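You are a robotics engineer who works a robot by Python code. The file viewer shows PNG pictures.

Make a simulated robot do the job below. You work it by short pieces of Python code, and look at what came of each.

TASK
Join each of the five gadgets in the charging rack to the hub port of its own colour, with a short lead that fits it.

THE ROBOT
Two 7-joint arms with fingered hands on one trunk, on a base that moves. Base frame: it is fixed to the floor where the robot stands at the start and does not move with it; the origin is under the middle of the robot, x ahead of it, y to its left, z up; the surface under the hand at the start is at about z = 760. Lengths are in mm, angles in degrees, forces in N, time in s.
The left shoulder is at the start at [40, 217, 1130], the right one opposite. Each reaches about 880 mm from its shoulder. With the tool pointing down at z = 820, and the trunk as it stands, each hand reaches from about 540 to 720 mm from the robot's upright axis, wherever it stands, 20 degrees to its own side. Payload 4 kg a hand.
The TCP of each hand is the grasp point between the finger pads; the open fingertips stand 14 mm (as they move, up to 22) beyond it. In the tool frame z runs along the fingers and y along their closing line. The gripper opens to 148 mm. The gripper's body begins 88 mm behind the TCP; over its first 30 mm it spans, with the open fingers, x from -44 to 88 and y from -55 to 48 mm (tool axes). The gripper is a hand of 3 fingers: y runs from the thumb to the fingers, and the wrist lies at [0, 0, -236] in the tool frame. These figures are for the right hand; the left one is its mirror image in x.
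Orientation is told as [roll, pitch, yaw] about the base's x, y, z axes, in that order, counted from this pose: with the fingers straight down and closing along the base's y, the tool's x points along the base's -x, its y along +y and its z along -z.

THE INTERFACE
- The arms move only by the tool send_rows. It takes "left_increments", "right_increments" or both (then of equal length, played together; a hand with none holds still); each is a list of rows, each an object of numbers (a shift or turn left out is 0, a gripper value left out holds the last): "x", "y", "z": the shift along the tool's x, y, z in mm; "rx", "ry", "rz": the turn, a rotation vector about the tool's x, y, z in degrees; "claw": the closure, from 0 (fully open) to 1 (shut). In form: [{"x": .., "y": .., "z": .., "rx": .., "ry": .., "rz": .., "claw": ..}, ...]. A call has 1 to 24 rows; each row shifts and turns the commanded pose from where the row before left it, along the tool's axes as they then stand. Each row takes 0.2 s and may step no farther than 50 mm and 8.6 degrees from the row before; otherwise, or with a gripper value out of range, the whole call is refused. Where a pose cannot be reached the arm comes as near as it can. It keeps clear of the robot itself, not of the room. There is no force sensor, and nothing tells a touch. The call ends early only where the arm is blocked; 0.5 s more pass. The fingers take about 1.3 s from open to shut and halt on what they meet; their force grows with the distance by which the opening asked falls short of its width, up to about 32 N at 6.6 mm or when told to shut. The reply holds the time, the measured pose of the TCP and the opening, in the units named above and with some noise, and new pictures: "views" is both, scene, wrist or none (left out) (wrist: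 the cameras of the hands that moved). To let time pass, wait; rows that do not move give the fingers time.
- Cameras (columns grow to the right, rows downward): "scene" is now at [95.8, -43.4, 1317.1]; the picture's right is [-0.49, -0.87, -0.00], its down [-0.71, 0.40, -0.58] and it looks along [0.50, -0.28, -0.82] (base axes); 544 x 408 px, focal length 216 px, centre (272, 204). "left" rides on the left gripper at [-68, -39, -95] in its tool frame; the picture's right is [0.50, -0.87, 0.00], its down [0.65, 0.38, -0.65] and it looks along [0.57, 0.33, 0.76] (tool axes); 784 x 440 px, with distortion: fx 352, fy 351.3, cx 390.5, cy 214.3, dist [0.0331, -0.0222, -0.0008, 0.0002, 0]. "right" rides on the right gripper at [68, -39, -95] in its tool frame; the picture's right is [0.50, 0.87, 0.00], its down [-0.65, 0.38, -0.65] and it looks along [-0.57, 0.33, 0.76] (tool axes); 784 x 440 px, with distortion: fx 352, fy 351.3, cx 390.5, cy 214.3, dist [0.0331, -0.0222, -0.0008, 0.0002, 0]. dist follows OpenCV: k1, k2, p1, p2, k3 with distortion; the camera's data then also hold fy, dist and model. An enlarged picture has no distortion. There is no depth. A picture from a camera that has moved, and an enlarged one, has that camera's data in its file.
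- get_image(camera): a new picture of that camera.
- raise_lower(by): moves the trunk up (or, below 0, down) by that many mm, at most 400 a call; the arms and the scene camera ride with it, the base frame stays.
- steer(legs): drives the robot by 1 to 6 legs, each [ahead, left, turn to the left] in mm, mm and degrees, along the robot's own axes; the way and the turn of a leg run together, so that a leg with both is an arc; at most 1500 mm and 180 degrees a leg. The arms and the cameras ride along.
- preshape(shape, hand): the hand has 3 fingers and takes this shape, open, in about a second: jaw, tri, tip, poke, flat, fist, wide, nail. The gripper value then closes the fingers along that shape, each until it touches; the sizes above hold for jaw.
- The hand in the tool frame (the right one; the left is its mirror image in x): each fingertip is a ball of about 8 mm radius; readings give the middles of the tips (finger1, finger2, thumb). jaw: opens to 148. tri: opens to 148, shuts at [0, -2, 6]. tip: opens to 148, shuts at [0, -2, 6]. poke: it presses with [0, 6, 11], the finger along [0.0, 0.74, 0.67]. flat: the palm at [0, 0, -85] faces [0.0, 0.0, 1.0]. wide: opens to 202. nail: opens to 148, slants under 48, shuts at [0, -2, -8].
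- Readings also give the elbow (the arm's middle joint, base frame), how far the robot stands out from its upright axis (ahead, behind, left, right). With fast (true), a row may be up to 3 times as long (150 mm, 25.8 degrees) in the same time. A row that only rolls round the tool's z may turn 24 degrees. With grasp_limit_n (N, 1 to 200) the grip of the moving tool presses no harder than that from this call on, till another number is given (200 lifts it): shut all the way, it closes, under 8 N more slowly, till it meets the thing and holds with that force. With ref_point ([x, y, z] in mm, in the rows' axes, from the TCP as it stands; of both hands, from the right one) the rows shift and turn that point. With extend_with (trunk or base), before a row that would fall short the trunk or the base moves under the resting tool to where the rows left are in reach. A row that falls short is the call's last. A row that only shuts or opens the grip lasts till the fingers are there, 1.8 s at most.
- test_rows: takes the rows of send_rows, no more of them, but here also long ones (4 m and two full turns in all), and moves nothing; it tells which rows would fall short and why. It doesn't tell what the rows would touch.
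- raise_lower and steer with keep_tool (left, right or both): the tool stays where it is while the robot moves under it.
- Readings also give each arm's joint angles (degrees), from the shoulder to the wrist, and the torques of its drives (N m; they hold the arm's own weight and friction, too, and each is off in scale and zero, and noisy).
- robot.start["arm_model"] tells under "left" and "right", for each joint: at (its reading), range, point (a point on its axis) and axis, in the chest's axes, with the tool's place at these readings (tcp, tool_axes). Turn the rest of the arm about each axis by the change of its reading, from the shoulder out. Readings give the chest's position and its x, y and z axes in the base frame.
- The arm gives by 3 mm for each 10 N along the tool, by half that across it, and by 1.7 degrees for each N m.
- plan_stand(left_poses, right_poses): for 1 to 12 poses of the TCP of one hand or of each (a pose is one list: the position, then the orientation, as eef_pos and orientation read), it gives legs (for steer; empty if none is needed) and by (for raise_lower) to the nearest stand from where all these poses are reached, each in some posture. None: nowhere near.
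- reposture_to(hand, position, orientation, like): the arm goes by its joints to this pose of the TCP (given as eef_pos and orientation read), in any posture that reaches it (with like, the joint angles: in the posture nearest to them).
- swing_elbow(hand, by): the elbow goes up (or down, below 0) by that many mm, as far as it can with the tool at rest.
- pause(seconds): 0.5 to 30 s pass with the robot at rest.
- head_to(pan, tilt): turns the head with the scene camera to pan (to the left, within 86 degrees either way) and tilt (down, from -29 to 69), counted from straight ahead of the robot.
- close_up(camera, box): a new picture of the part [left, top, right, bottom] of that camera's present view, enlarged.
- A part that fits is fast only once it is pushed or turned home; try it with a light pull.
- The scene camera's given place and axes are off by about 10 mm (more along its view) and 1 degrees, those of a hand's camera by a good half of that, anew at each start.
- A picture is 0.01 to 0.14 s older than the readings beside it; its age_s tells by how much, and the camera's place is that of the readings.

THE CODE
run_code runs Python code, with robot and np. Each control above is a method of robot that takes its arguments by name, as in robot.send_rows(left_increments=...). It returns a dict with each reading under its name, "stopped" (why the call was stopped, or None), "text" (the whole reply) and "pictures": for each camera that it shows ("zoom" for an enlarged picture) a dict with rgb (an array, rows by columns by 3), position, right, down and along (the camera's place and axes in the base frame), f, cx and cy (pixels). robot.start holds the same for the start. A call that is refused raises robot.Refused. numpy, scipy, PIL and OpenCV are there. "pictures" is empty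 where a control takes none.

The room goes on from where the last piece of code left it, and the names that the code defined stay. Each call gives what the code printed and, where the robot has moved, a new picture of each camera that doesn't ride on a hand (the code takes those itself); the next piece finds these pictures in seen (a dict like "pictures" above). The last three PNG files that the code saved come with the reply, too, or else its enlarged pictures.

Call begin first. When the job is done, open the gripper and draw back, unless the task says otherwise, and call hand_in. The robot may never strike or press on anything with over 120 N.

Request:
begin()

```text
The code runs in /workdir/runs/start0.
time_s: 0.0
left_eef_pos: [444.5, -82.9, 1049.3]
left_orientation: [0.0, 0.0, 0.1]
left_gripper_width: 147.9
left_shape: jaw
left_fingertips: [[-71.4, 41.2, 6.1], [71.5, 40.1, 5.8], [-0.6, -82.1, 5.8]]
left_joint angles: [113.1, 0.7, -92.4, 83.6, -102.6, 110.2, -43.1]
left_joint torques: [17.74, 1.06, 5.45, -2.41, 0.13, -0.23, -0.19]
left_elbow: [377.6, 189.7, 1271.3]
right_eef_pos: [342.7, -523.4, 1023.4]
right_orientation: [0.0, 0.2, -0.1]
right_gripper_width: 147.8
right_shape: jaw
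right_fingertips: [[70.8, 41.3, 5.9], [-71.1, 41.2, 6.2], [0.4, -81.7, 5.6]]
right_joint angles: [66.3, 84.3, -37.9, 104.6, -159.1, 164.0, 36.2]
right_joint torques: [8.12, 5.66, 5.41, -0.15, -0.05, -0.05, -0.03]
right_elbow: [100.4, -577.1, 1130.4]
trunk travel left (down, up): [-300.0, 206.0]
robot x, y, heading: [4.0, 2.5, -0.3]
stands out: [540.0, 276.0, 276.0, 645.0]
chest position: [4.1, -2.7, 1129.0]
chest axes: [[1.0, 0.0, -0.0037], [0.0, 1.0, 0.0026], [0.0037, -0.0026, 1.0]]
head pan, tilt: [-29.4, 54.4]
at 0 s; pictures: scene
```

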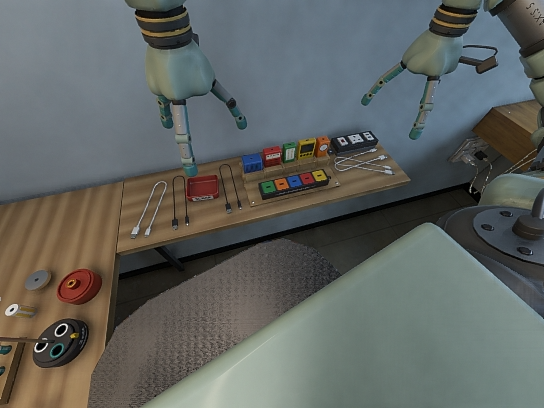

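```python
print(robot.start.keys())
print(robot.start['arm_model'])
for k,v in robot.start['pictures'].items():
    print(k,{a:b for a,b in v.items() if a!='rgb'})
from PIL import Image
r=robot.close_up(camera='scene',box=[220,110,420,230])
Image.fromarray(r['pictures']['zoom']['rgb']).save('a.png')
print(r['text'])
print({a:b for a,b in r['pictures']['zoom'].items() if a!='rgb'}, r['pictures']['zoom']['rgb'].shape)
r=robot.close_up(camera='scene',box=[110,145,260,260])
Image.fromarray(r['pictures']['zoom']['rgb']).save('b.png')
```

```text
dict_keys(['stopped', 'text', 'time_s', 'left_eef_pos', 'left_orientation', 'left_gripper_width', 'left_shape', 'left_fingertips', 'left_joint angles', 'left_joint torques', 'left_elbow', 'right_eef_pos', 'right_orientation', 'right_gripper_width', 'right_shape', 'right_fingertips', 'right_joint angles', 'right_joint torques', 'right_elbow', 'trunk travel left (down, up)', 'robot x, y, heading', 'stands out', 'chest position', 'chest axes', 'head pan, tilt', 'pictures', 'arm_model'])
{'left': {'at': [113.1, 0.71, -92.4, 83.55, -102.61, 110.19, -43.14], 'range': [[-66.0, 170.0], [-23.0, 147.0], [-147.0, 147.0], [2.0, 144.0], [-164.0, 164.0], [-164.0, 164.0], [-172.0, 172.0]], 'point': [[35.8, 149.3, 0.6], [35.8, 219.5, 0.4], [136.4, 220.9, 43.8], [372.0, 194.3, 144.0], [411.0, 110.0, 157.1], [435.7, -77.3, 159.7], [436.1, -77.5, 104.7]], 'axis': [[0.0, -1.0, 0.0026], [-0.3957, 0.0024, 0.9184], [-0.9183, -0.0134, -0.3957], [0.3949, 0.0394, -0.9179], [-0.1308, 0.9913, -0.0137], [0.6284, 0.5944, 0.5018], [-0.0067, 0.0043, 1.0]], 'slides': [False, False, False, False, False, False, False], 'tcp': [437.3, -78.3, -76.0], 'tool_axes': [[-1.0, -0.0003, -0.0067], [-0.0002, 1.0, -0.0043], [0.0067, -0.0043, -1.0]]}, 'right': {'at': [66.31, 84.31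, -37.86, 104.59, -159.08, 163.95, 36.24], 'range': [[-66.0, 170.0], [-23.0, 147.0], [-147.0, 147.0], [2.0, 144.0], [-164.0, 164.0], [-164.0, 164.0], [-172.0, 172.0]], 'point': [[35.8, -143.5, 1.3], [35.8, -213.6, 1.5], [45.8, -322.7, -2.5], [95.3, -575.2, 2.5], [177.8, -576.1, 47.2], [333.4, -517.4, 136.8], [333.7, -517.6, 81.8]], 'axis': [[0.0, -1.0, 0.0026], [-0.3984, -0.0024, -0.9172], [0.091, -0.9952, -0.037], [-0.4761, -0.0761, 0.8761], [0.8236, 0.3108, 0.4745], [0.7017, 0.5099, -0.4977], [0.0064, -0.0039, -1.0]], 'slides': [False, False, False, False, False, False, False], 'tcp': [334.9, -518.3, -98.8], 'tool_axes': [[-1.0, 0.0002, -0.0064], [0.0002, 1.0, -0.0039], [0.0064, -0.0039, -1.0]]}}
scene {'position': array([  95.8,  -43.4, 1317.1]), 'right': array([-4.914e-01, -8.709e-01, -4.000e-04]), 'down': array([-0.7107,  0.4013, -0.5778]), 'along': array([ 0.5034, -0.2836, -0.8162]), 'f': 216.0, 'cx': 272.0, 'cy': 204.0, 'age_s': 0.101}
right {'position': array([ 273.2, -562.9, 1121.2]), 'right': array([-0.5008,  0.8656,  0.0023]), 'down': array([0.6555, 0.3775, 0.6541]), 'along': array([ 0.5653,  0.3291, -0.7564]), 'f': 352.0, 'cx': 390.5, 'cy': 214.3, 'fy': 351.3, 'dist': array([ 0.0331, -0.0222, -0.0008,  0.0002,  0.    ]), 'model': 'radial', 'age_s': 0.091}
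left {'position': array([ 511.1, -123.1, 1143.7]), 'right': array([-4.994e-01, -8.664e-01, -2.000e-04]), 'down': array([-0.6555,  0.3778,  0.6539]), 'along': array([-0.5665,  0.3266, -0.7566]), 'f': 352.0, 'cx': 390.5, 'cy': 214.3, 'fy': 351.3, 'dist': array([ 0.0331, -0.0222, -0.0008,  0.0002,  0.    ]), 'model': 'radial', 'age_s': 0.082}
2.72 times; it has an f, cx and cy of its own
{'position': array([  95.8,  -43.4, 1317.1]), 'right': array([-4.914e-01, -8.709e-01, -4.000e-04]), 'down': array([-0.7107,  0.4013, -0.5778]), 'along': array([ 0.5034, -0.2836, -0.8162]), 'f': 587.4, 'cx': 141.4, 'cy': 296.5, 'age_s': 0.101} (408, 544, 3)
at 0 s; pictures: a.png, b.png
```

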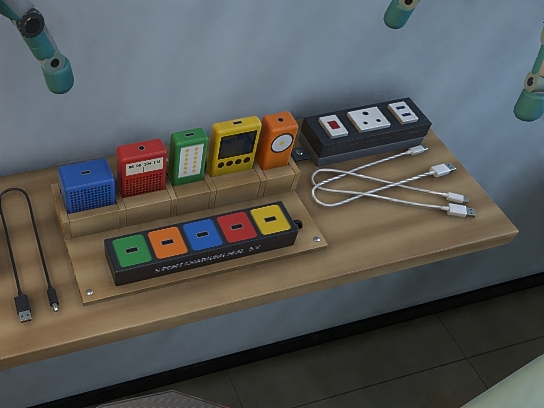

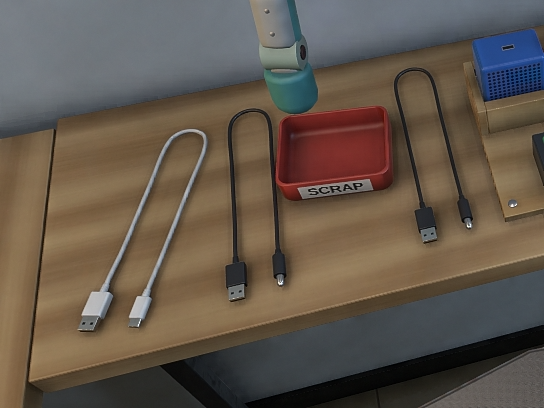

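```python
import cv2, time
from scipy.spatial.transform import Rotation as Rot
np.set_printoptions(precision=2,suppress=True,linewidth=160)
def ray(p,u,v):
    if 'dist' in p and p.get('dist') is not None:
        K=np.array([[p['f'],0,p['cx']],[0,p.get('fy',p['f']),p['cy']],[0,0,1]])
        x,y=cv2.undistortPoints(np.array([[[u,v]]],float),K,np.array(p['dist']))[0,0]
    else:
        x=(u-p['cx'])/p['f']; y=(v-p['cy'])/p.get('fy',p['f'])
    d=np.array(p['right'])*x+np.array(p['down'])*y+np.array(p['along'])
    return np.array(p['position'],float), d/np.linalg.norm(d)
def onz(p,u,v,z):
    o,d=ray(p,u,v); return o+d*(z-o[2])/d[2]
def proj(p,X):
    X=np.atleast_2d(np.array(X,float))-p['position']
    c=np.stack([X@p['right'],X@p['down'],X@p['along']],1)
    K=np.array([[p['f'],0,p['cx']],[0,p.get('fy',p['f']),p['cy']],[0,0,1]])
    D=np.array(p['dist']) if p.get('dist') is not None else np.zeros(5)
    return cv2.projectPoints(c,np.zeros(3),np.zeros(3),K,D)[0][:,0]
def tri(obs):
    A=np.zeros((3,3));b=np.zeros(3);rs=[]
    for p,u,v in obs:
        o,d=ray(p,u,v);M=np.eye(3)-np.outer(d,d);A+=M;b+=M@o;rs.append((o,M))
    X=np.linalg.solve(A,b)
    return X,[round(float(np.linalg.norm(M@(X-o))),2) for o,M in rs]
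def save(p,name,scale=1):
    im=Image.fromarray(p['rgb'] if isinstance(p,dict) else p)
    if scale!=1: im=im.resize((int(im.width*scale),int(im.height*scale)),Image.LANCZOS)
    im.save(name)
def zoom(cam,box,name=None,scale=1):
    p=robot.close_up(camera=cam,box=[int(b) for b in box])['pictures']['zoom']
    if name: save(p,name,scale)
    return p
s0=robot.start['pictures']['scene']
for n,(u,v) in dict(fl=(117,253),fr=(410,180),bl=(124,179),hubL=(268,187),hubR=(320,176),lead1=(134,232),lead2=(175,223),lead3=(228,207),leadR=(388,170)).items():
    print(n,onz(s0,u,v,760))
z1=zoom('scene',[235,125,335,200],'a.png',2)
z2=zoom('scene',[320,120,420,195],'b.png',2)
save(robot.start['pictures']['right'],'c.png')
```

```text
fl [504.54 210.97 760.  ]
fr [ 294.58 -698.51  760.  ]
bl [781.79 154.94 760.  ]
hubL [ 506.68 -259.57  760.  ]
hubR [ 461.24 -441.02  760.  ]
lead1 [549.33 159.74 760.  ]
lead2 [520.97  48.37 760.  ]
lead3 [ 497.08 -111.42  760.  ]
leadR [ 365.62 -668.85  760.  ]
at 0 s; pictures: a.png, b.png, c.png
```

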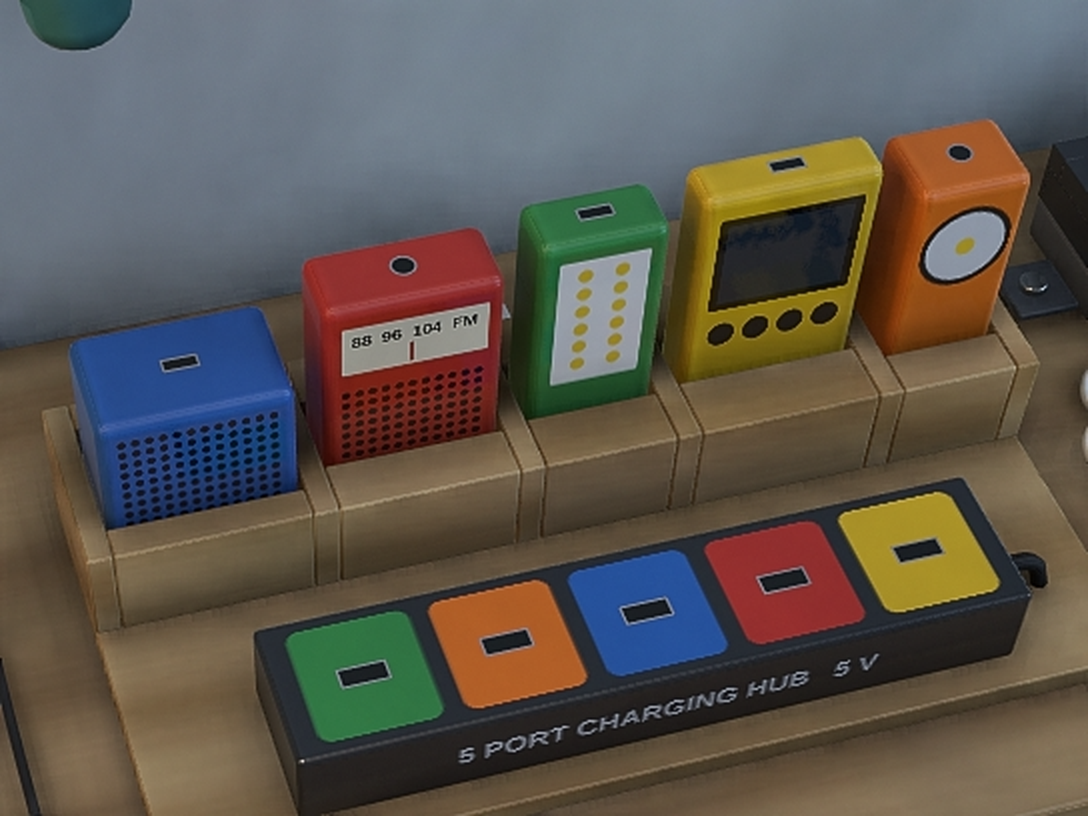

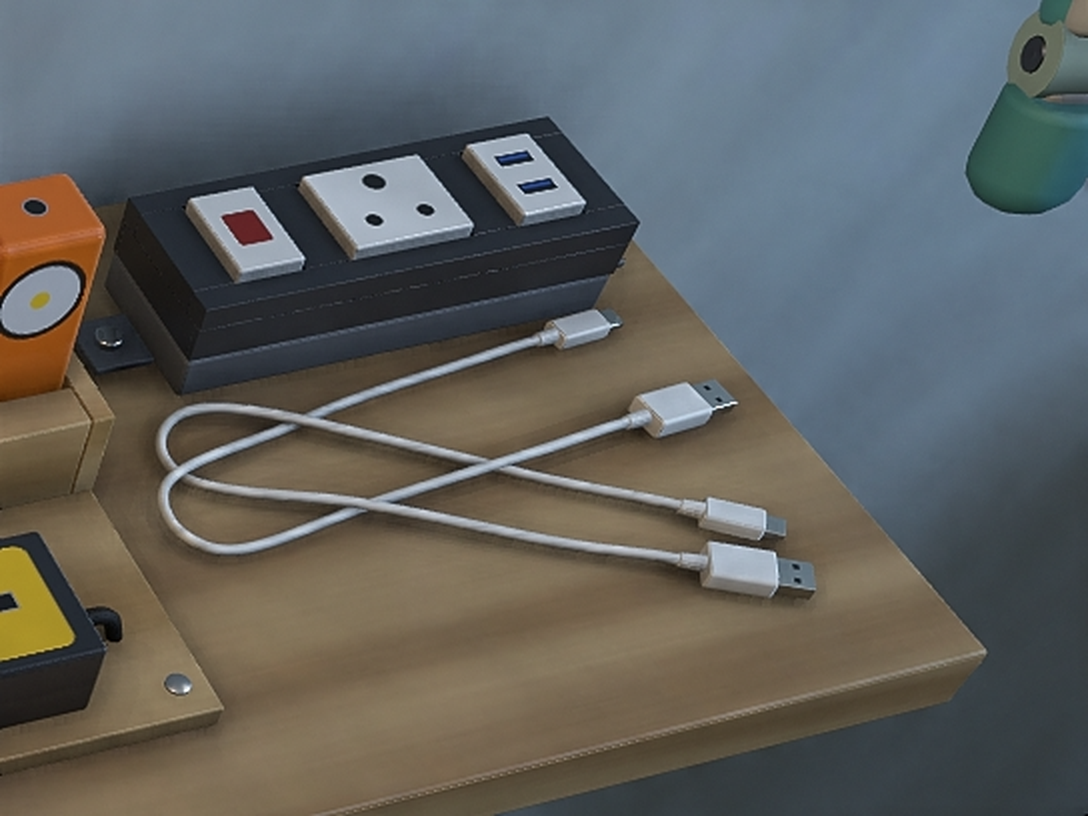

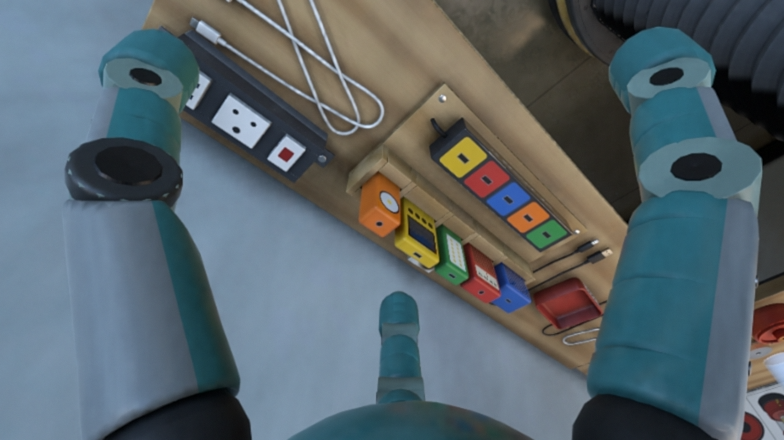

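```python
import datetime
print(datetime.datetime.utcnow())
ims=[]
for pan,tilt in [(60,45),(0,45),(-75,45),(-15,15)]:
    r=robot.head_to(pan=pan,tilt=tilt); ims.append(r['pictures']['scene'])
save(np.vstack([np.hstack([ims[0]['rgb'],ims[1]['rgb']]),np.hstack([ims[2]['rgb'],ims[3]['rgb']])]),'a.png',1.3)
r=robot.head_to(pan=-29,tilt=50)
print(r['text'])
save(robot.start['pictures']['left'],'b.png')
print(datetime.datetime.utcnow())
```

```text
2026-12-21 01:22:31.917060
time_s: 8.7
left_eef_pos: [444.1, -83.1, 1049.0]
left_orientation: [0.1, 0.1, 0.1]
left_gripper_width: 147.9
left_shape: jaw
left_fingertips: [[-71.4, 41.2, 6.1], [71.5, 40.1, 5.8], [-0.6, -82.1, 5.8]]
left_joint angles: [113.1, 0.6, -92.4, 83.5, -102.6, 110.2, -43.1]
left_joint torques: [18.02, 0.96, 5.52, -2.25, 0.18, -0.24, -0.15]
left_elbow: [377.7, 191.0, 1270.2]
right_eef_pos: [343.1, -523.5, 1023.4]
right_orientation: [0.0, 0.2, -0.1]
right_gripper_width: 147.8
right_shape: jaw
right_fingertips: [[70.8, 41.3, 5.9], [-71.1, 41.2, 6.2], [0.4, -81.7, 5.6]]
right_joint angles: [66.6, 84.2, -38.2, 104.4, -159.3, 164.2, 36.0]
right_joint torques: [7.99, 5.47, 5.52, -0.34, -0.03, -0.07, -0.01]
right_elbow: [100.4, -577.1, 1130.4]
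trunk travel left (down, up): [-300.0, 206.0]
robot x, y, heading: [4.0, 2.5, -0.3]
stands out: [539.0, 276.0, 276.0, 645.0]
chest position: [4.1, -2.7, 1129.0]
chest axes: [[1.0, 0.0, -0.0038], [0.0, 1.0, 0.0026], [0.0038, -0.0026, 1.0]]
head pan, tilt: [-28.9, 49.9]
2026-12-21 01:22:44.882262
at 9 s; pictures: scene, a.png, b.png
```

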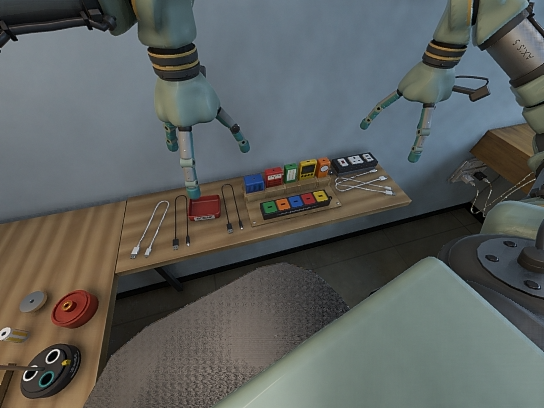

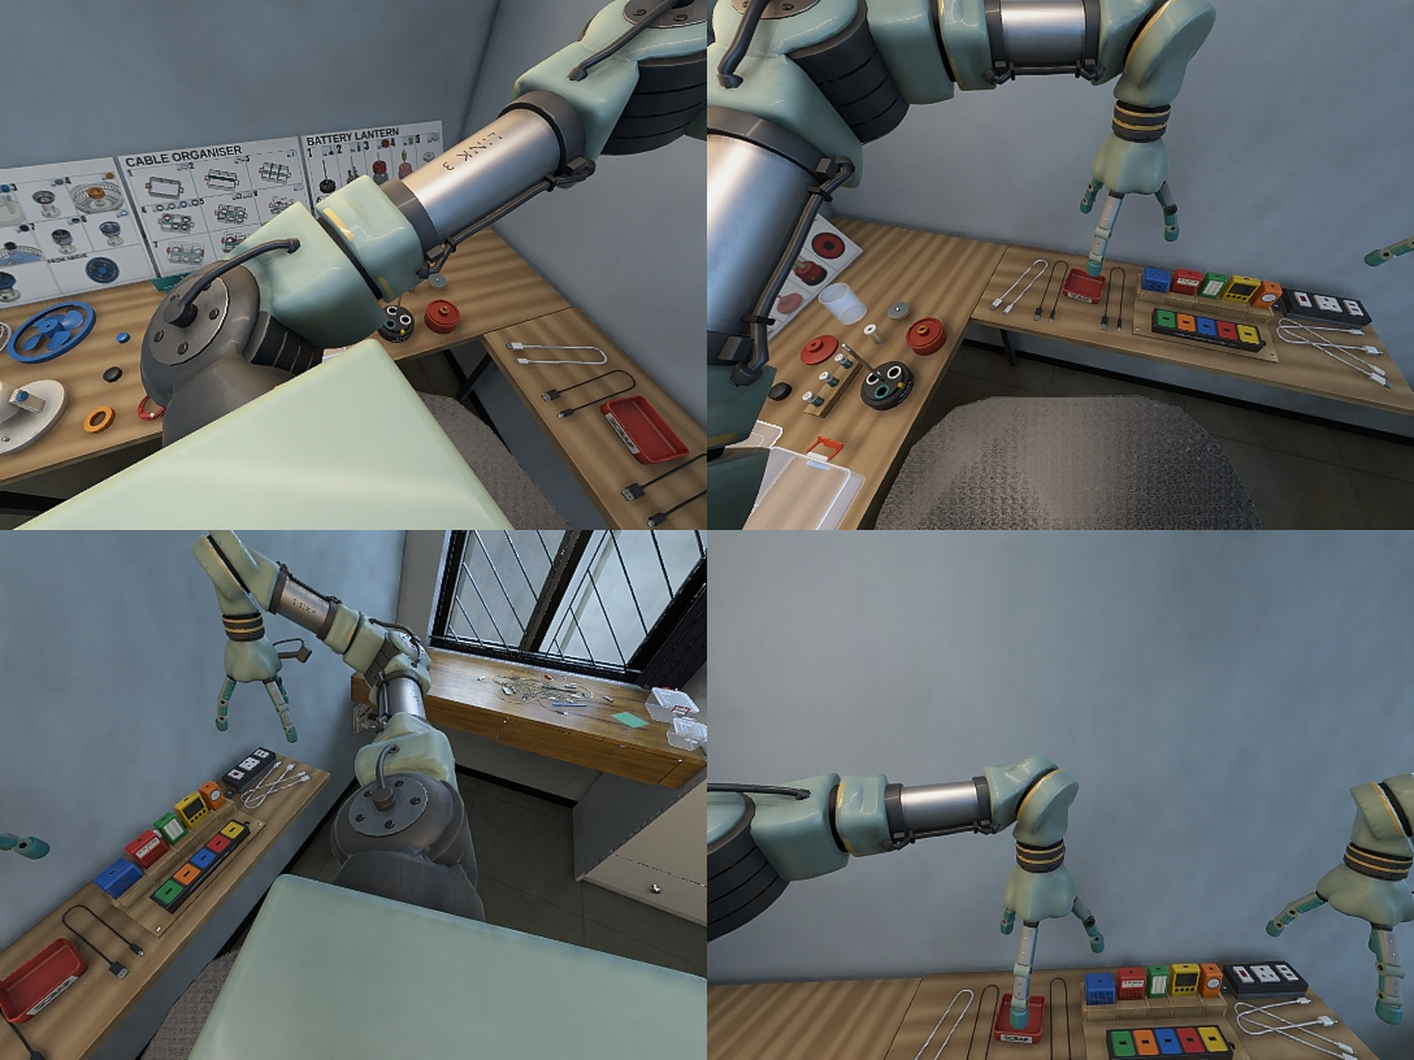

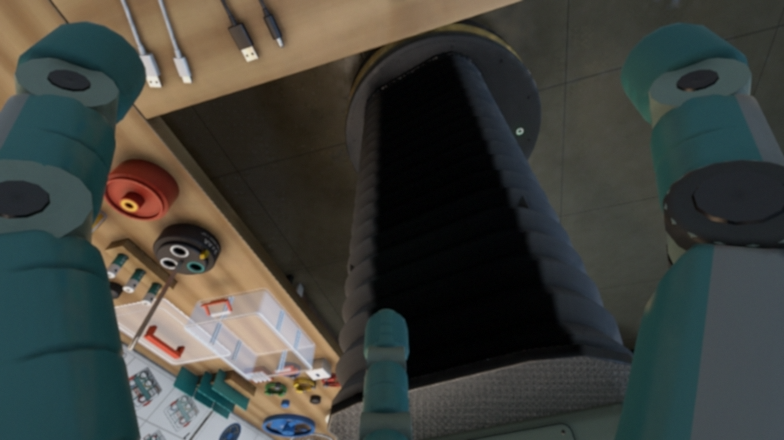

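```python
ims=[]
for sh in ['jaw','tri','tip','nail']:
    r=robot.preshape(shape=sh,hand='right')
    print(sh,r['right_gripper_width'],r['right_fingertips'])
    for c in [0.4,0.6,0.7,0.8,0.87,0.93,1.0]:
        r=robot.send_rows(right_increments=[{'claw':c}])
        print('  ',c,r['right_gripper_width'],r['right_fingertips'],r['time_s'])
        if c==0.87:
            ims.append(robot.get_image(camera='right')['pictures']['right']['rgb'])
            z=zoom('scene',[350,40,500,170]); save(z,f'{sh}.png')
    robot.send_rows(right_increments=[{'claw':0}])
save(np.vstack([np.hstack(ims[:2]),np.hstack(ims[2:])]),'a.png')
a=[np.array(Image.open(f'{sh}.png')) for sh in ['jaw','tri','tip','nail']]
save(np.vstack([np.hstack(a[:2]),np.hstack(a[2:])]),'b.png')
```

```text
jaw 147.8 [[70.8, 41.3, 5.9], [-71.1, 41.2, 6.2], [0.4, -81.7, 5.6]]
   0.4 89.3 [[44.9, 25.7, 5.7], [-45.0, 26.4, 6.8], [-0.2, -53.3, 5.8]] 12.2
   0.6 54.3 [[29.6, 17.1, 6.2], [-30.3, 16.9, 5.8], [0.1, -35.7, 6.3]] 13.4
   0.7 43.7 [[25.0, 14.7, 6.1], [-24.4, 15.4, 6.2], [-0.1, -30.7, 6.2]] 14.4
   0.8 30.4 [[17.6, 9.8, 4.6], [-18.2, 10.1, 4.8], [-0.1, -21.8, 5.0]] 15.6
   0.87 18.0 [[14.0, 8.3, 6.0], [-14.6, 7.2, 5.7], [0.3, -17.1, 6.4]] 16.6
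   0.93 9.6 [[10.0, 5.7, 4.4], [-10.3, 4.9, 5.3], [0.3, -13.2, 5.7]] 17.5
   1.0 0.0 [[4.6, 3.3, 5.7], [-4.7, 2.6, 6.0], [-0.5, -4.8, 4.5]] 18.5
tri 147.8 [[71.0, 40.6, 5.8], [-71.0, 40.1, 6.1], [-0.4, -82.0, 6.5]]
   0.4 89.4 [[45.0, 25.6, 5.9], [-44.5, 25.6, 6.0], [0.0, -52.1, 6.7]] 22.2
   0.6 59.8 [[32.2, 19.6, 6.1], [-32.0, 18.9, 5.6], [-0.3, -37.2, 6.1]] 23.4
   0.7 40.5 [[20.0, 10.8, 4.0], [-19.4, 10.8, 3.1], [-0.1, -24.1, 4.0]] 24.4
   0.8 28.5 [[18.7, 11.4, 6.2], [-19.4, 10.5, 5.8], [0.2, -22.7, 6.4]] 25.4
   0.87 19.8 [[14.6, 8.6, 5.3], [-15.0, 9.1, 5.9], [0.1, -17.1, 7.0]] 26.7
   0.93 10.2 [[10.9, 6.3, 5.5], [-10.6, 5.9, 6.0], [0.0, -13.4, 5.9]] 27.9
   1.0 0.0 [[5.4, 3.6, 5.3], [-5.1, 4.1, 4.8], [-0.2, -5.0, 5.4]] 28.9
tip 147.2 [[70.9, 41.3, 6.6], [-70.1, 41.2, 5.6], [-0.3, -82.3, 6.3]]
   0.4 90.0 [[45.6, 26.4, 6.2], [-44.6, 25.8, 6.2], [0.1, -53.4, 6.2]] 32.7
   0.6 57.9 [[31.4, 18.2, 5.8], [-31.7, 19.6, 6.4], [-0.1, -36.8, 6.3]] 33.9
   0.7 43.4 [[26.2, 13.7, 6.4], [-24.8, 14.5, 6.0], [-0.2, -29.2, 6.6]] 35.0
   0.8 29.5 [[17.2, 9.7, 4.7], [-18.4, 8.5, 4.5], [0.2, -21.6, 5.8]] 36.2
   0.87 19.0 [[13.5, 7.2, 5.7], [-14.2, 8.1, 5.0], [0.2, -17.3, 5.0]] 37.3
   0.93 9.2 [[8.7, 5.4, 4.9], [-9.1, 4.4, 4.8], [-0.2, -12.3, 5.3]] 38.7
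   1.0 0.0 [[5.4, 3.0, 6.2], [-5.0, 3.0, 5.9], [0.6, -5.0, 5.5]] 39.7
nail 147.2 [[71.3, 41.2, 6.3], [-71.0, 41.1, 5.7], [0.0, -82.5, 6.4]]
   0.4 89.3 [[44.7, 25.8, 6.2], [-45.2, 26.3, 5.7], [0.1, -52.8, 5.8]] 43.5
   0.6 57.5 [[31.5, 17.2, -1.9], [-30.8, 18.4, -2.3], [-0.3, -36.9, -1.5]] 44.7
   0.7 46.1 [[24.6, 14.3, -7.6], [-25.0, 14.9, -9.6], [0.6, -31.0, -7.6]] 45.8
   0.8 28.2 [[18.8, 10.3, -8.1], [-20.0, 10.4, -8.0], [0.4, -22.6, -7.4]] 47.2
   0.87 18.3 [[14.4, 9.1, -9.2], [-13.8, 7.6, -9.3], [0.5, -17.4, -7.7]] 48.4
   0.93 9.7 [[9.3, 5.7, -8.6], [-10.5, 5.6, -9.0], [0.2, -12.1, -9.3]] 49.2
   1.0 0.0 [[5.5, 2.8, -8.5], [-5.2, 4.2, -9.0], [0.0, -5.8, -8.9]] 50.2
at 51 s; pictures: scene, nail.png, a.png, b.png
```

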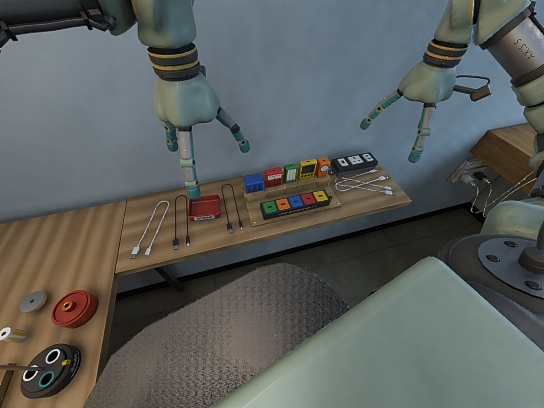

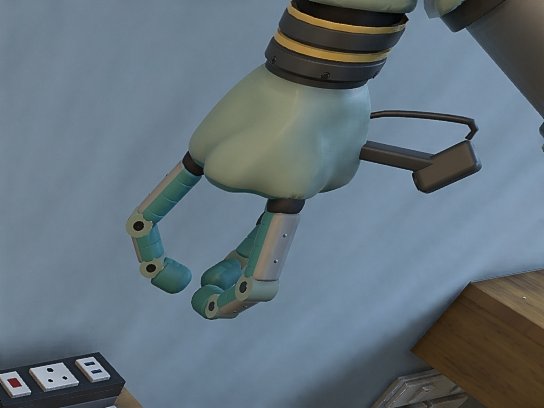

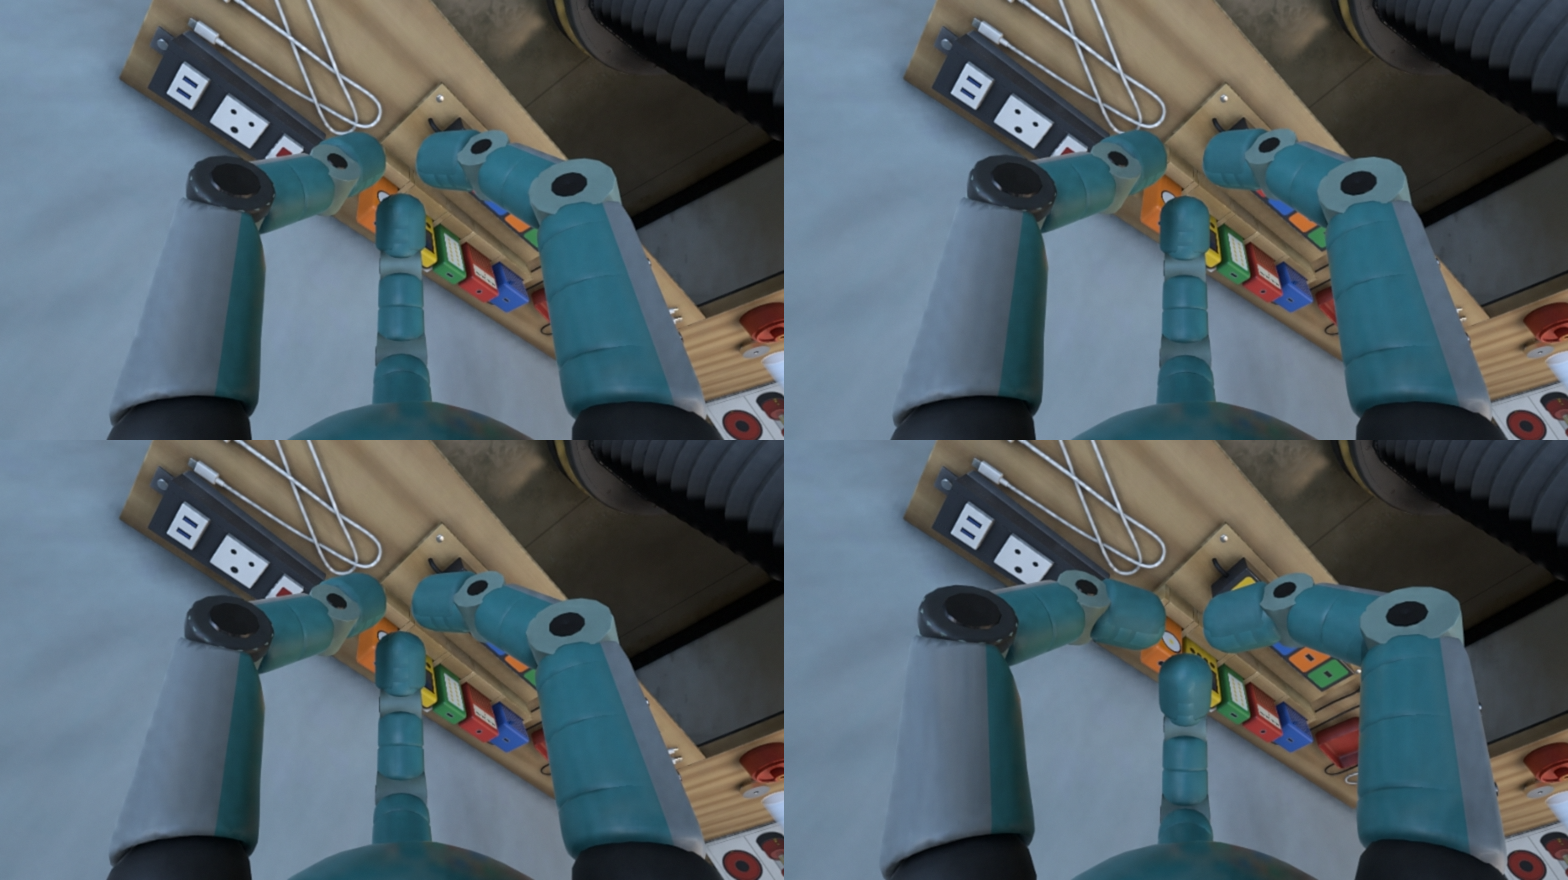

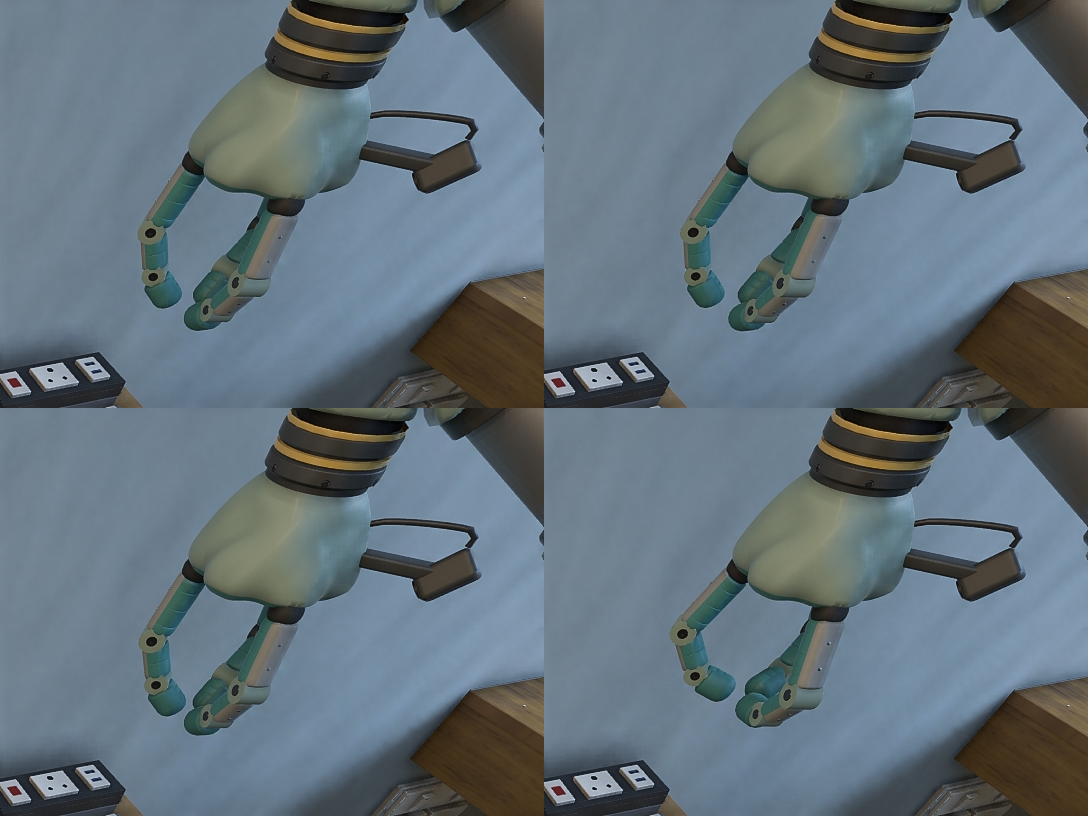

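```python
R0=np.diag([-1.,1,-1])
def o2R(o): return Rot.from_euler('xyz',o,degrees=True).as_matrix()@R0
def R2o(R): return Rot.from_matrix(R@R0).as_euler('xyz',degrees=True)
def rv(v): return Rot.from_rotvec(np.array(v,float),degrees=True).as_matrix()
def rvec(R): return Rot.from_matrix(R).as_rotvec(degrees=True)
def unit(v): v=np.array(v,float); return v/np.linalg.norm(v)
AM=robot.start['arm_model']
def fk(hand,q,full=False):
    m=AM[hand]; R=np.eye(3); t=np.zeros(3); pts=[];axs=[]
    for i in range(7):
        a=unit(m['axis'][i]); p=np.array(m['point'][i])
        pts.append(R@p+t); axs.append(R@a)
        Ri=rv(a*(q[i]-m['at'][i]))
        t=R@(p-Ri@p)+t; R=R@Ri
    P=R@np.array(m['tcp'])+t; RR=R@np.array(m['tool_axes']).T
    return (P,RR,np.array(pts),np.array(axs)) if full else (P,RR)
def ik(hand,P,R,q0,iters=80,margin=3):
    q=np.array(q0,float); rg=np.array(AM[hand]['range']); lo=rg[:,0]+margin; hi=rg[:,1]-margin
    for it in range(iters):
        p,r,pts,axs=fk(hand,q,True)
        e=np.r_[(P-p)/200,np.radians(rvec(R@r.T))]
        if np.linalg.norm(e)<1e-3: return q,True
        J=np.vstack([np.cross(axs,p-pts).T/200,axs.T])
        w=np.ones(7)
        for k in range(2):
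            Jw=J*w
            dq=np.degrees(w*(Jw.T@np.linalg.solve(Jw@Jw.T+0.003*np.eye(6),e)))
            bad=((q<=lo+1e-6)&(dq<0))|((q>=hi-1e-6)&(dq>0))
            if not bad.any(): break
            w[bad]=0
        dq*=min(1,20/(np.abs(dq).max()+1e-9)); q=np.clip(q+dq,lo,hi)
    return q,False
st=robot.pause(seconds=0.5)
for h in ['left','right']:
    P,R=fk(h,st[h+'_joint angles']); C=np.array(st['chest axes']).T
    print(C@P+st['chest position'],st[h+'_eef_pos'],R2o(C@R))
print(robot.plan_stand(left_poses=[[549,160,765,0,0,0],[485,-350,810,0,0,0],[560,-380,880,0,0,0]],right_poses=[[365,-669,765,0,0,0],[485,-350,810,0,0,0],[590,-260,880,0,0,0]])['text'])
rng=np.random.default_rng(0)
def sols(hand,P,R,n=12):
    rg=np.array(AM[hand]['range']); out=[]
    for i in range(n):
        q,ok=ik(hand,P,R,rng.uniform(rg[:,0],rg[:,1]),60)
        if ok: out.append(q)
    return out
for P in [(530,-50,-320),(620,-50,-250),(500,-420,-365),(530,-50,-450),(620,-50,-380),(500,-420,-500)]:
    S=sols('right',np.array(P,float),o2R([0,0,0]))
    print(P,len(S))
    for q in S[:4]: print('   ',q.round(0),fk('right',q,True)[2][3].round(0))
```

```text
[ 440.75  -81.45 1051.05] [444.1, -83.1, 1049.0] [-0.07 -0.16  0.  ]
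[ 337.36 -519.27 1029.32] [341.0, -520.7, 1025.7] [-0.04 -0.15  0.01]
legs: [[150.0, -225.0, 0.0], [0.0, 0.0, -15.0]]
by: 100.0
(530, -50, -320) 2
    [  67.   14.  -69.   82. -158.  126.  107.] [ 374. -278. -125.]
    [ 109.    2. -144.   82.  141.  -53.  -21.] [ 389. -208.   99.]
(620, -50, -250) 5
    [  69.   -4.  -34.   51.   95. -150.    3.] [ 385. -174. -102.]
    [  68.   -7.  -26.   51.   90. -155.    4.] [ 381. -159. -109.]
    [ 107.   -3. -144.   51.  -59.   76.  102.] [ 391. -176.   84.]
    [ 66. -20.   8.  51.  94. 159.  28.] [ 362.  -93. -113.]
(500, -420, -365) 3
    [103.   2. 142.  83.  48.  50.  11.] [ 395. -248.   64.]
    [  45.   50.  -39.   83. -161.  122.   66.] [ 229. -482. -157.]
    [103.   2. 141.  83.  49.  51.  10.] [ 396. -246.   63.]
(530, -50, -450) 6
    [ 35. -20.   1.  70. 113. 134.  47.] [ 258.  -90. -263.]
    [  65.   13.  -87.   70. -141.   95.  120.] [ 365. -266. -151.]
    [ 42.   1. -39.  70. 160. 130.  80.] [ 300. -205. -252.]
    [ 35. -19.  -2.  70. 115. 135.  48.] [ 259.  -97. -264.]
(620, -50, -380) 3
    [  76.    3.  -90.   41. -127.   94.  101.] [ 391. -200.  -86.]
    [ 58. -18.   7.  41. 122. 123.  57.] [ 346. -103. -159.]
    [  57.  -15.   -4.   41.   39. -124.  -33.] [ 350. -119. -162.]
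(500, -420, -500) 8
    [ 84.   5. 144.  66.  57.  46.  14.] [ 394. -265.  -58.]
    [ 45.  -4.  61.  66. 104. 110.   4.] [ 308. -218. -244.]
    [  36.   41.  -38.   66. -159.  100.   68.] [ 226. -441. -214.]
    [  36.   41.  -38.   66.   83. -100.  -50.] [ 226. -441. -214.]
at 52 s; pictures: scene
```

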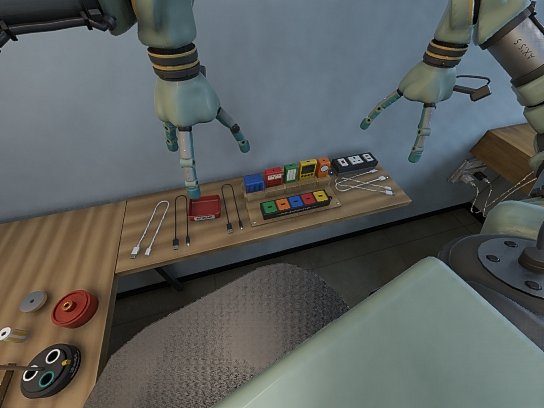

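```python
r=robot.preshape(shape='jaw',hand='right')
r=robot.raise_lower(by=80)
r=robot.steer(legs=[[0,-60,0],[0,0,-12.7],[15,-115,0]])
r=robot.head_to(pan=0,tilt=45)
print(r['text'])
sc=r['pictures']['scene']; save(sc,'a.png',2)
```

```text
time_s: 59.4
left_eef_pos: [405.0, -357.1, 1127.2]
left_orientation: [0.0, 0.1, -12.7]
left_gripper_width: 147.9
left_shape: jaw
left_fingertips: [[-71.4, 41.2, 6.1], [71.5, 40.1, 5.8], [-0.6, -82.1, 5.8]]
left_joint angles: [113.3, 0.7, -92.4, 83.4, -102.5, 110.4, -43.4]
left_joint torques: [18.39, 1.16, 5.67, -2.33, 0.1, -0.21, -0.1]
left_elbow: [397.7, -75.0, 1348.9]
right_eef_pos: [206.5, -760.8, 1104.6]
right_orientation: [0.1, 0.1, -12.8]
right_gripper_width: 147.9
right_shape: jaw
right_fingertips: [[70.5, 40.7, 6.3], [-71.0, 41.1, 6.1], [0.1, -83.2, 6.0]]
right_joint angles: [68.8, 84.5, -40.1, 104.7, -159.4, 164.9, 35.7]
right_joint torques: [8.46, 5.26, 5.33, -0.22, -0.05, -0.05, -0.04]
right_elbow: [-40.0, -762.9, 1210.8]
trunk travel left (down, up): [-378.0, 127.0]
robot x, y, heading: [-8.7, -179.5, -12.8]
stands out: [540.0, 276.0, 276.0, 645.0]
chest position: [-7.7, -180.9, 1208.1]
chest axes: [[0.9753, -0.2207, -0.0037], [0.2207, 0.9753, 0.0025], [0.0031, -0.0033, 1.0]]
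head pan, tilt: [0.0, 44.9]
at 59 s; pictures: scene, a.png
```

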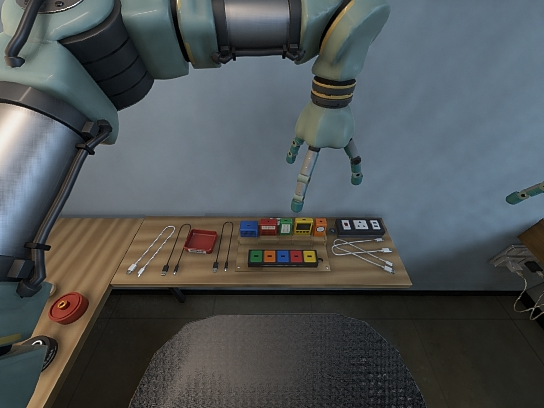

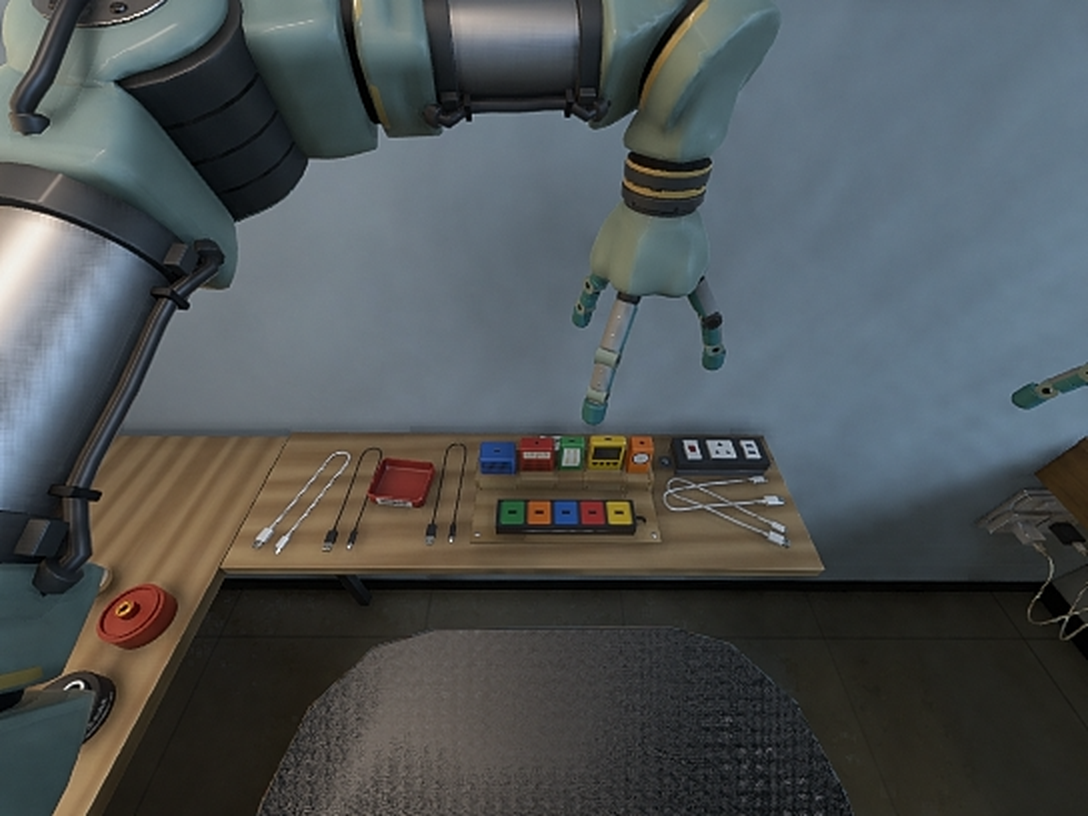

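```python
WO=np.array([-8.7,-179.5,0]); WR=rv([0,0,-12.8])
def toW(P): return WR.T@(np.array(P,float)-WO)
def toB(P): return WR@np.array(P,float)+WO
def picW(p):
    q=dict(p); q['position']=toW(p['position'])
    for k in ['right','down','along']: q[k]=WR.T@np.array(p[k],float)
    return q
CD={'right':unit([68,-39,0]),'left':unit([-68,-39,0])}
def HT(h):  # columns: hand axes (c, d, z) in the tool frame
    c=CD[h]; z=np.array([0,0,1.]); return np.stack([c,np.cross(z,c),z],1)
def ori(h,z,c):
    z=unit(z); c=np.array(c,float); c=unit(c-z*(c@z))
    return np.stack([c,np.cross(z,c),z],1)@HT(h).T
S={'last':None}
def upd(r):
    if 'left_eef_pos' in r: S['last']=r
    return r
def pose(h,r=None):
    r=r or S['last']; return toW(r[h+'_eef_pos']), WR.T@o2R(r[h+'_orientation'])
def show(h,r=None):
    r=r or S['last']; P,R=pose(h,r)
    print(h,'P',P.round(1),'z',R[:,2].round(3),'c',(R@CD[h]).round(3),'w',r[h+'_gripper_width'],'q',np.round(r[h+'_joint angles']).astype(int),'stop',r['stopped'])
def chest(r=None):
    r=r or S['last']; return toW(r['chest position']), WR.T@np.array(r['chest axes']).T
def solsW(h,P,R,n=16):
    c,C=chest(); return sols(h,C.T@(np.array(P,float)-c),C.T@R,n)
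def marg(h,q):
    rg=np.array(AM[h]['range']); return np.minimum(q-rg[:,0],rg[:,1]-q).min()
upd(r); show('left'); show('right'); print(chest())
sc=picW(sc)
for n,(u,v,z) in dict(fl=(111,284,760),fr=(411,284,760),br=(381,217,760),hubG=(256,256,790),hubY=(309,256,790),blue=(249,224,830),orange=(321,221,850),l1=(131,270,760),l2=(164,272,760),l3=(215,269,760),lr=(390,270,760),lr2=(386,250,760)).items():
    print(n,onz(sc,u,v,z))
for h,P in [('right',(520,-60,900)),('left',(520,100,900))]:
    for q in solsW(h,P,ori(h,[0,0,-1],[-1,0,0]),30): print(h,q.round(0),round(marg(h,q)),fk(h,q,True)[2][3].round(0))
```

```text
left P [ 442.8  -81.5 1127.2] z [-0. -0. -1.] c [ 0.87 -0.5  -0.  ] w 147.9 q [ 113    1  -92   83 -102  110  -43] stop None
right P [ 338.6 -519.2 1104.6] z [-0.  0. -1.] c [-0.87 -0.5   0.  ] w 147.9 q [  69   84  -40  105 -159  165   36] stop None
(array([   1.29,   -1.14, 1208.1 ]), array([[ 1., -0.,  0.],
       [ 0.,  1., -0.],
       [-0.,  0.,  1.]]))
fl [411.13 501.19 760.  ]
fr [ 411.07 -429.69  760.  ]
br [ 687.33 -434.86  760.  ]
hubG [491.72  53.08 790.  ]
hubY [ 491.64 -120.03  790.  ]
blue [593.77  80.61 830.  ]
orange [ 590.13 -165.36  850.  ]
l1 [458.2  460.69 760.  ]
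l2 [451.17 350.44 760.  ]
l3 [461.67 187.2  760.  ]
lr [ 457.99 -382.76  760.  ]
lr2 [ 533.68 -397.85  760.  ]
right [ 57.  10. -49.  87. 161. 160. 104.] 3 [ 352. -255. -179.]
right [  67.   16.  -67.   87. -160.  130.  136.] 4 [ 371. -291. -124.]
right [  71.   18.  -74.   87. -151.  122.  143.] 13 [ 377. -298. -103.]
right [  63.   14.  -59.   87.  115. -141.   55.] 23 [ 364. -279. -148.]
right [  96.   16. -114.   87. -106.   81.  165.] 7 [ 393. -289.   28.]
right [  71.   18.  -73.   87. -151.  123.  142.] 13 [ 376. -297. -104.]
right [ 110.    6. -140.   87.  136.  -55.   14.] 7 [ 387. -231.  106.]
left [  84.   24.  -94.   90.  115. -101.   37.] 47 [379. 340. -39.]
left [  56.   14.  -47.   90.  124. -161.   64.] 3 [ 346.  289. -183.]
left [  57.   15.  -49.   90.  121. -156.   61.] 8 [ 348.  294. -177.]
left [  56.   14.  -47.   90.  124. -161.   64.] 3 [ 346.  289. -183.]
left [  68.   22.  -68.   90. -157.  128.  136.] 7 [ 365.  328. -120.]
left [  61.   18.  -56.   90.  117. -144.   54.] 20 [ 355.  310. -156.]
left [  75.   24.  -80.   90.  114. -115.   42.] 47 [372. 338. -83.]
left [  90.   23. -104.   90. -117.   91.  159.] 13 [383. 336.  -5.]
left [ 56.  14. -47.  90. 161. 161. 101.] 3 [ 346.  289. -183.]
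left [  84.   24.  -94.   90. -127.  101.  155.] 17 [380. 340. -38.]
at 59 s; pictures: none, as the robot has not moved
```

```python
def repos(h,P,R,like=None):
    kw=dict(hand=h,position=[float(x) for x in toB(P)],orientation=[float(x) for x in R2o(WR@R)])
    if like is not None: kw['like']=[float(x) for x in like]
    r=upd(robot.reposture_to(**kw)); CMD[h]=(np.array(P,float),R.copy()); return r
CMD={h:pose(h) for h in ['left','right']}
def rows_between(P0,R0_,P1,R1,step=30,astep=6,n=None):
    w=rvec(R0_.T@R1); d=np.array(P1,float)-P0
    n=n or int(max(1,np.ceil(np.linalg.norm(d)/step),np.ceil(np.linalg.norm(w)/astep)))
    rows=[];Rc=R0_
    for i in range(n):
        t=Rc.T@(d/n)
        rows.append(dict(x=float(t[0]),y=float(t[1]),z=float(t[2]),rx=float(w[0]/n),ry=float(w[1]/n),rz=float(w[2]/n)))
        Rc=Rc@rv(w/n)
    return rows
def move(h,P=None,R=None,claw=None,step=30,astep=6,base='cmd',**kw):
    P0,R0_=CMD[h] if base=='cmd' else pose(h)
    P=P0 if P is None else np.array(P,float); R=R0_ if R is None else R
    rows=rows_between(P0,R0_,P,R,step,astep)
    if claw is not None: rows[0]['claw']=float(claw)
    for i in range(0,len(rows),24):
        r=upd(robot.send_rows(**{h+'_increments':rows[i:i+24]},**kw))
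        if r['stopped']:
            print('STOPPED',h,r['stopped']); CMD[h]=pose(h); return r
    CMD[h]=(P.copy(),R.copy()); return r
def err(h):
    P,R=pose(h); return (P-CMD[h][0]).round(1), rvec(R@CMD[h][1].T).round(2)
def grab(cam):
    r=upd(robot.get_image(camera=cam)); return picW(r['pictures'][cam])
def zoom(cam,box,name=None,scale=1):
    r=robot.close_up(camera=cam,box=[int(b) for b in box]); p=picW(r['pictures']['zoom'])
    if name: save(p,name,scale)
    return p
DOWN=[0,0,-1]
r=repos('left',[460,350,1020],ori('left',DOWN,[-1,0,0]),like=[84,30,-94,90,115,-101,37]); show('left'); print(err('left'))
r=repos('right',[480,-100,1020],ori('right',DOWN,[-1,0,0]),like=[90,24,-100,90,115,-101,37]); show('right'); print(err('right'))
p=grab('right'); save(p,'a.png'); print({k:v for k,v in p.items() if k!='rgb'})
print(robot.get_image(camera='right').keys())
p=grab('left'); save(p,'b.png')
```

```text
left P [ 460.9  350.2 1019.9] z [-0.  0. -1.] c [-1.  0.  0.] w 147.4 q [  87   60  -76  105  136 -126   29] stop None
(array([ 0.9,  0.2, -0.1]), array([ 0.04,  0.14, -0.14]))
right P [ 480.6 -100.3 1019.4] z [-0. -0. -1.] c [-1.  0.  0.] w 146.9 q [ 102   28  -98  102  132 -103   46] stop None
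(array([ 0.6, -0.3, -0.6]), array([-0.09,  0.05, -0.06]))
{'position': array([ 401.81,  -98.53, 1115.5 ]), 'right': array([ 0.,  1., -0.]), 'down': array([0.76, 0.  , 0.65]), 'along': array([ 0.65, -0.  , -0.76]), 'f': 352.0, 'cx': 390.5, 'cy': 214.3, 'fy': 351.3, 'dist': array([ 0.03, -0.02, -0.  ,  0.  ,  0.  ]), 'model': 'radial', 'age_s': 0.092}
dict_keys(['stopped', 'text', 'taken', 'pictures'])
at 75 s; pictures: scene, a.png, b.png
```

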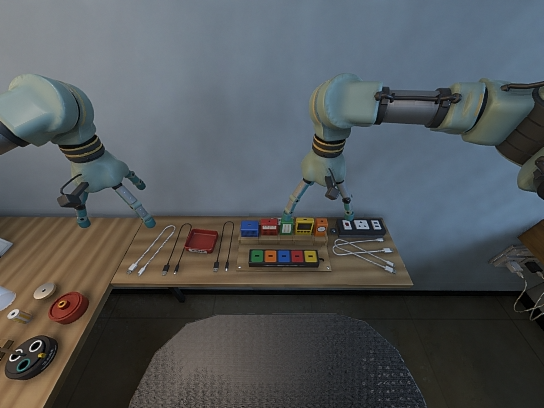

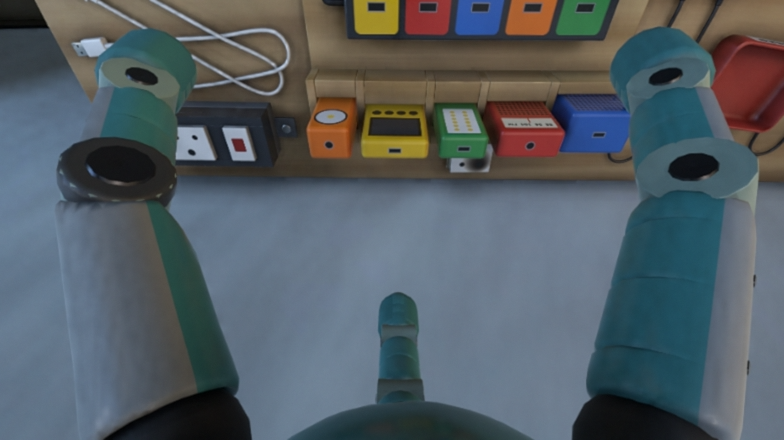

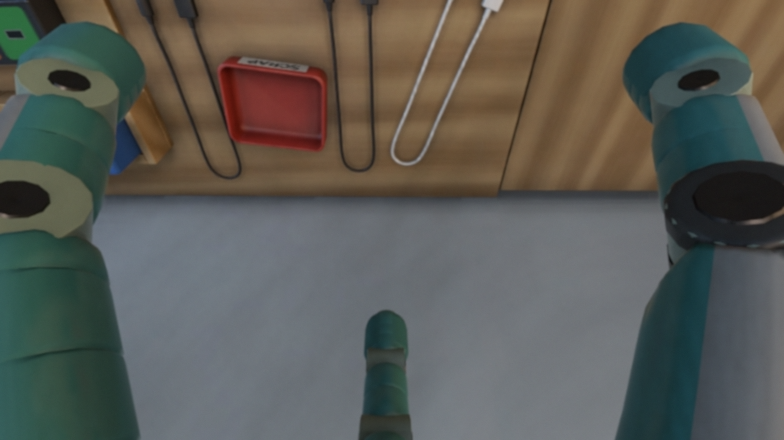

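```python
r=move('right',[470,-40,910]); show('right'); print(err('right'))
p=grab('right'); save(p,'a.png')
print(robot.get_image(camera='right')['taken'])
def zat(cam,p,X,w=130,name=None,scale=1):
    u,v=proj(p,X)[0]; H,Wd=p['rgb'].shape[:2]; hh=w*H/Wd
    l=np.clip(u-w/2,0,Wd-w); t=np.clip(v-hh/2,0,H-hh)
    return zoom(cam,[l,t,l+w,t+hh],name,scale)
z=zat('right',p,[492,-33,790],260,'b.png',1.5)
z=zat('right',p,[592,-40,840],330,'c.png',1.5)
print(z['rgb'].shape)
```

```text
right P [469.5 -40.2 908.9] z [-0. -0. -1.] c [-1.  0.  0.] w 146.9 q [ 88  19 -99  99 115 -96  50] stop None
(array([-0.5, -0.2, -1.1]), array([-0.17,  0.1 , -0.16]))

(443, 784, 3)
at 77 s; pictures: scene, a.png, b.png, c.png
```

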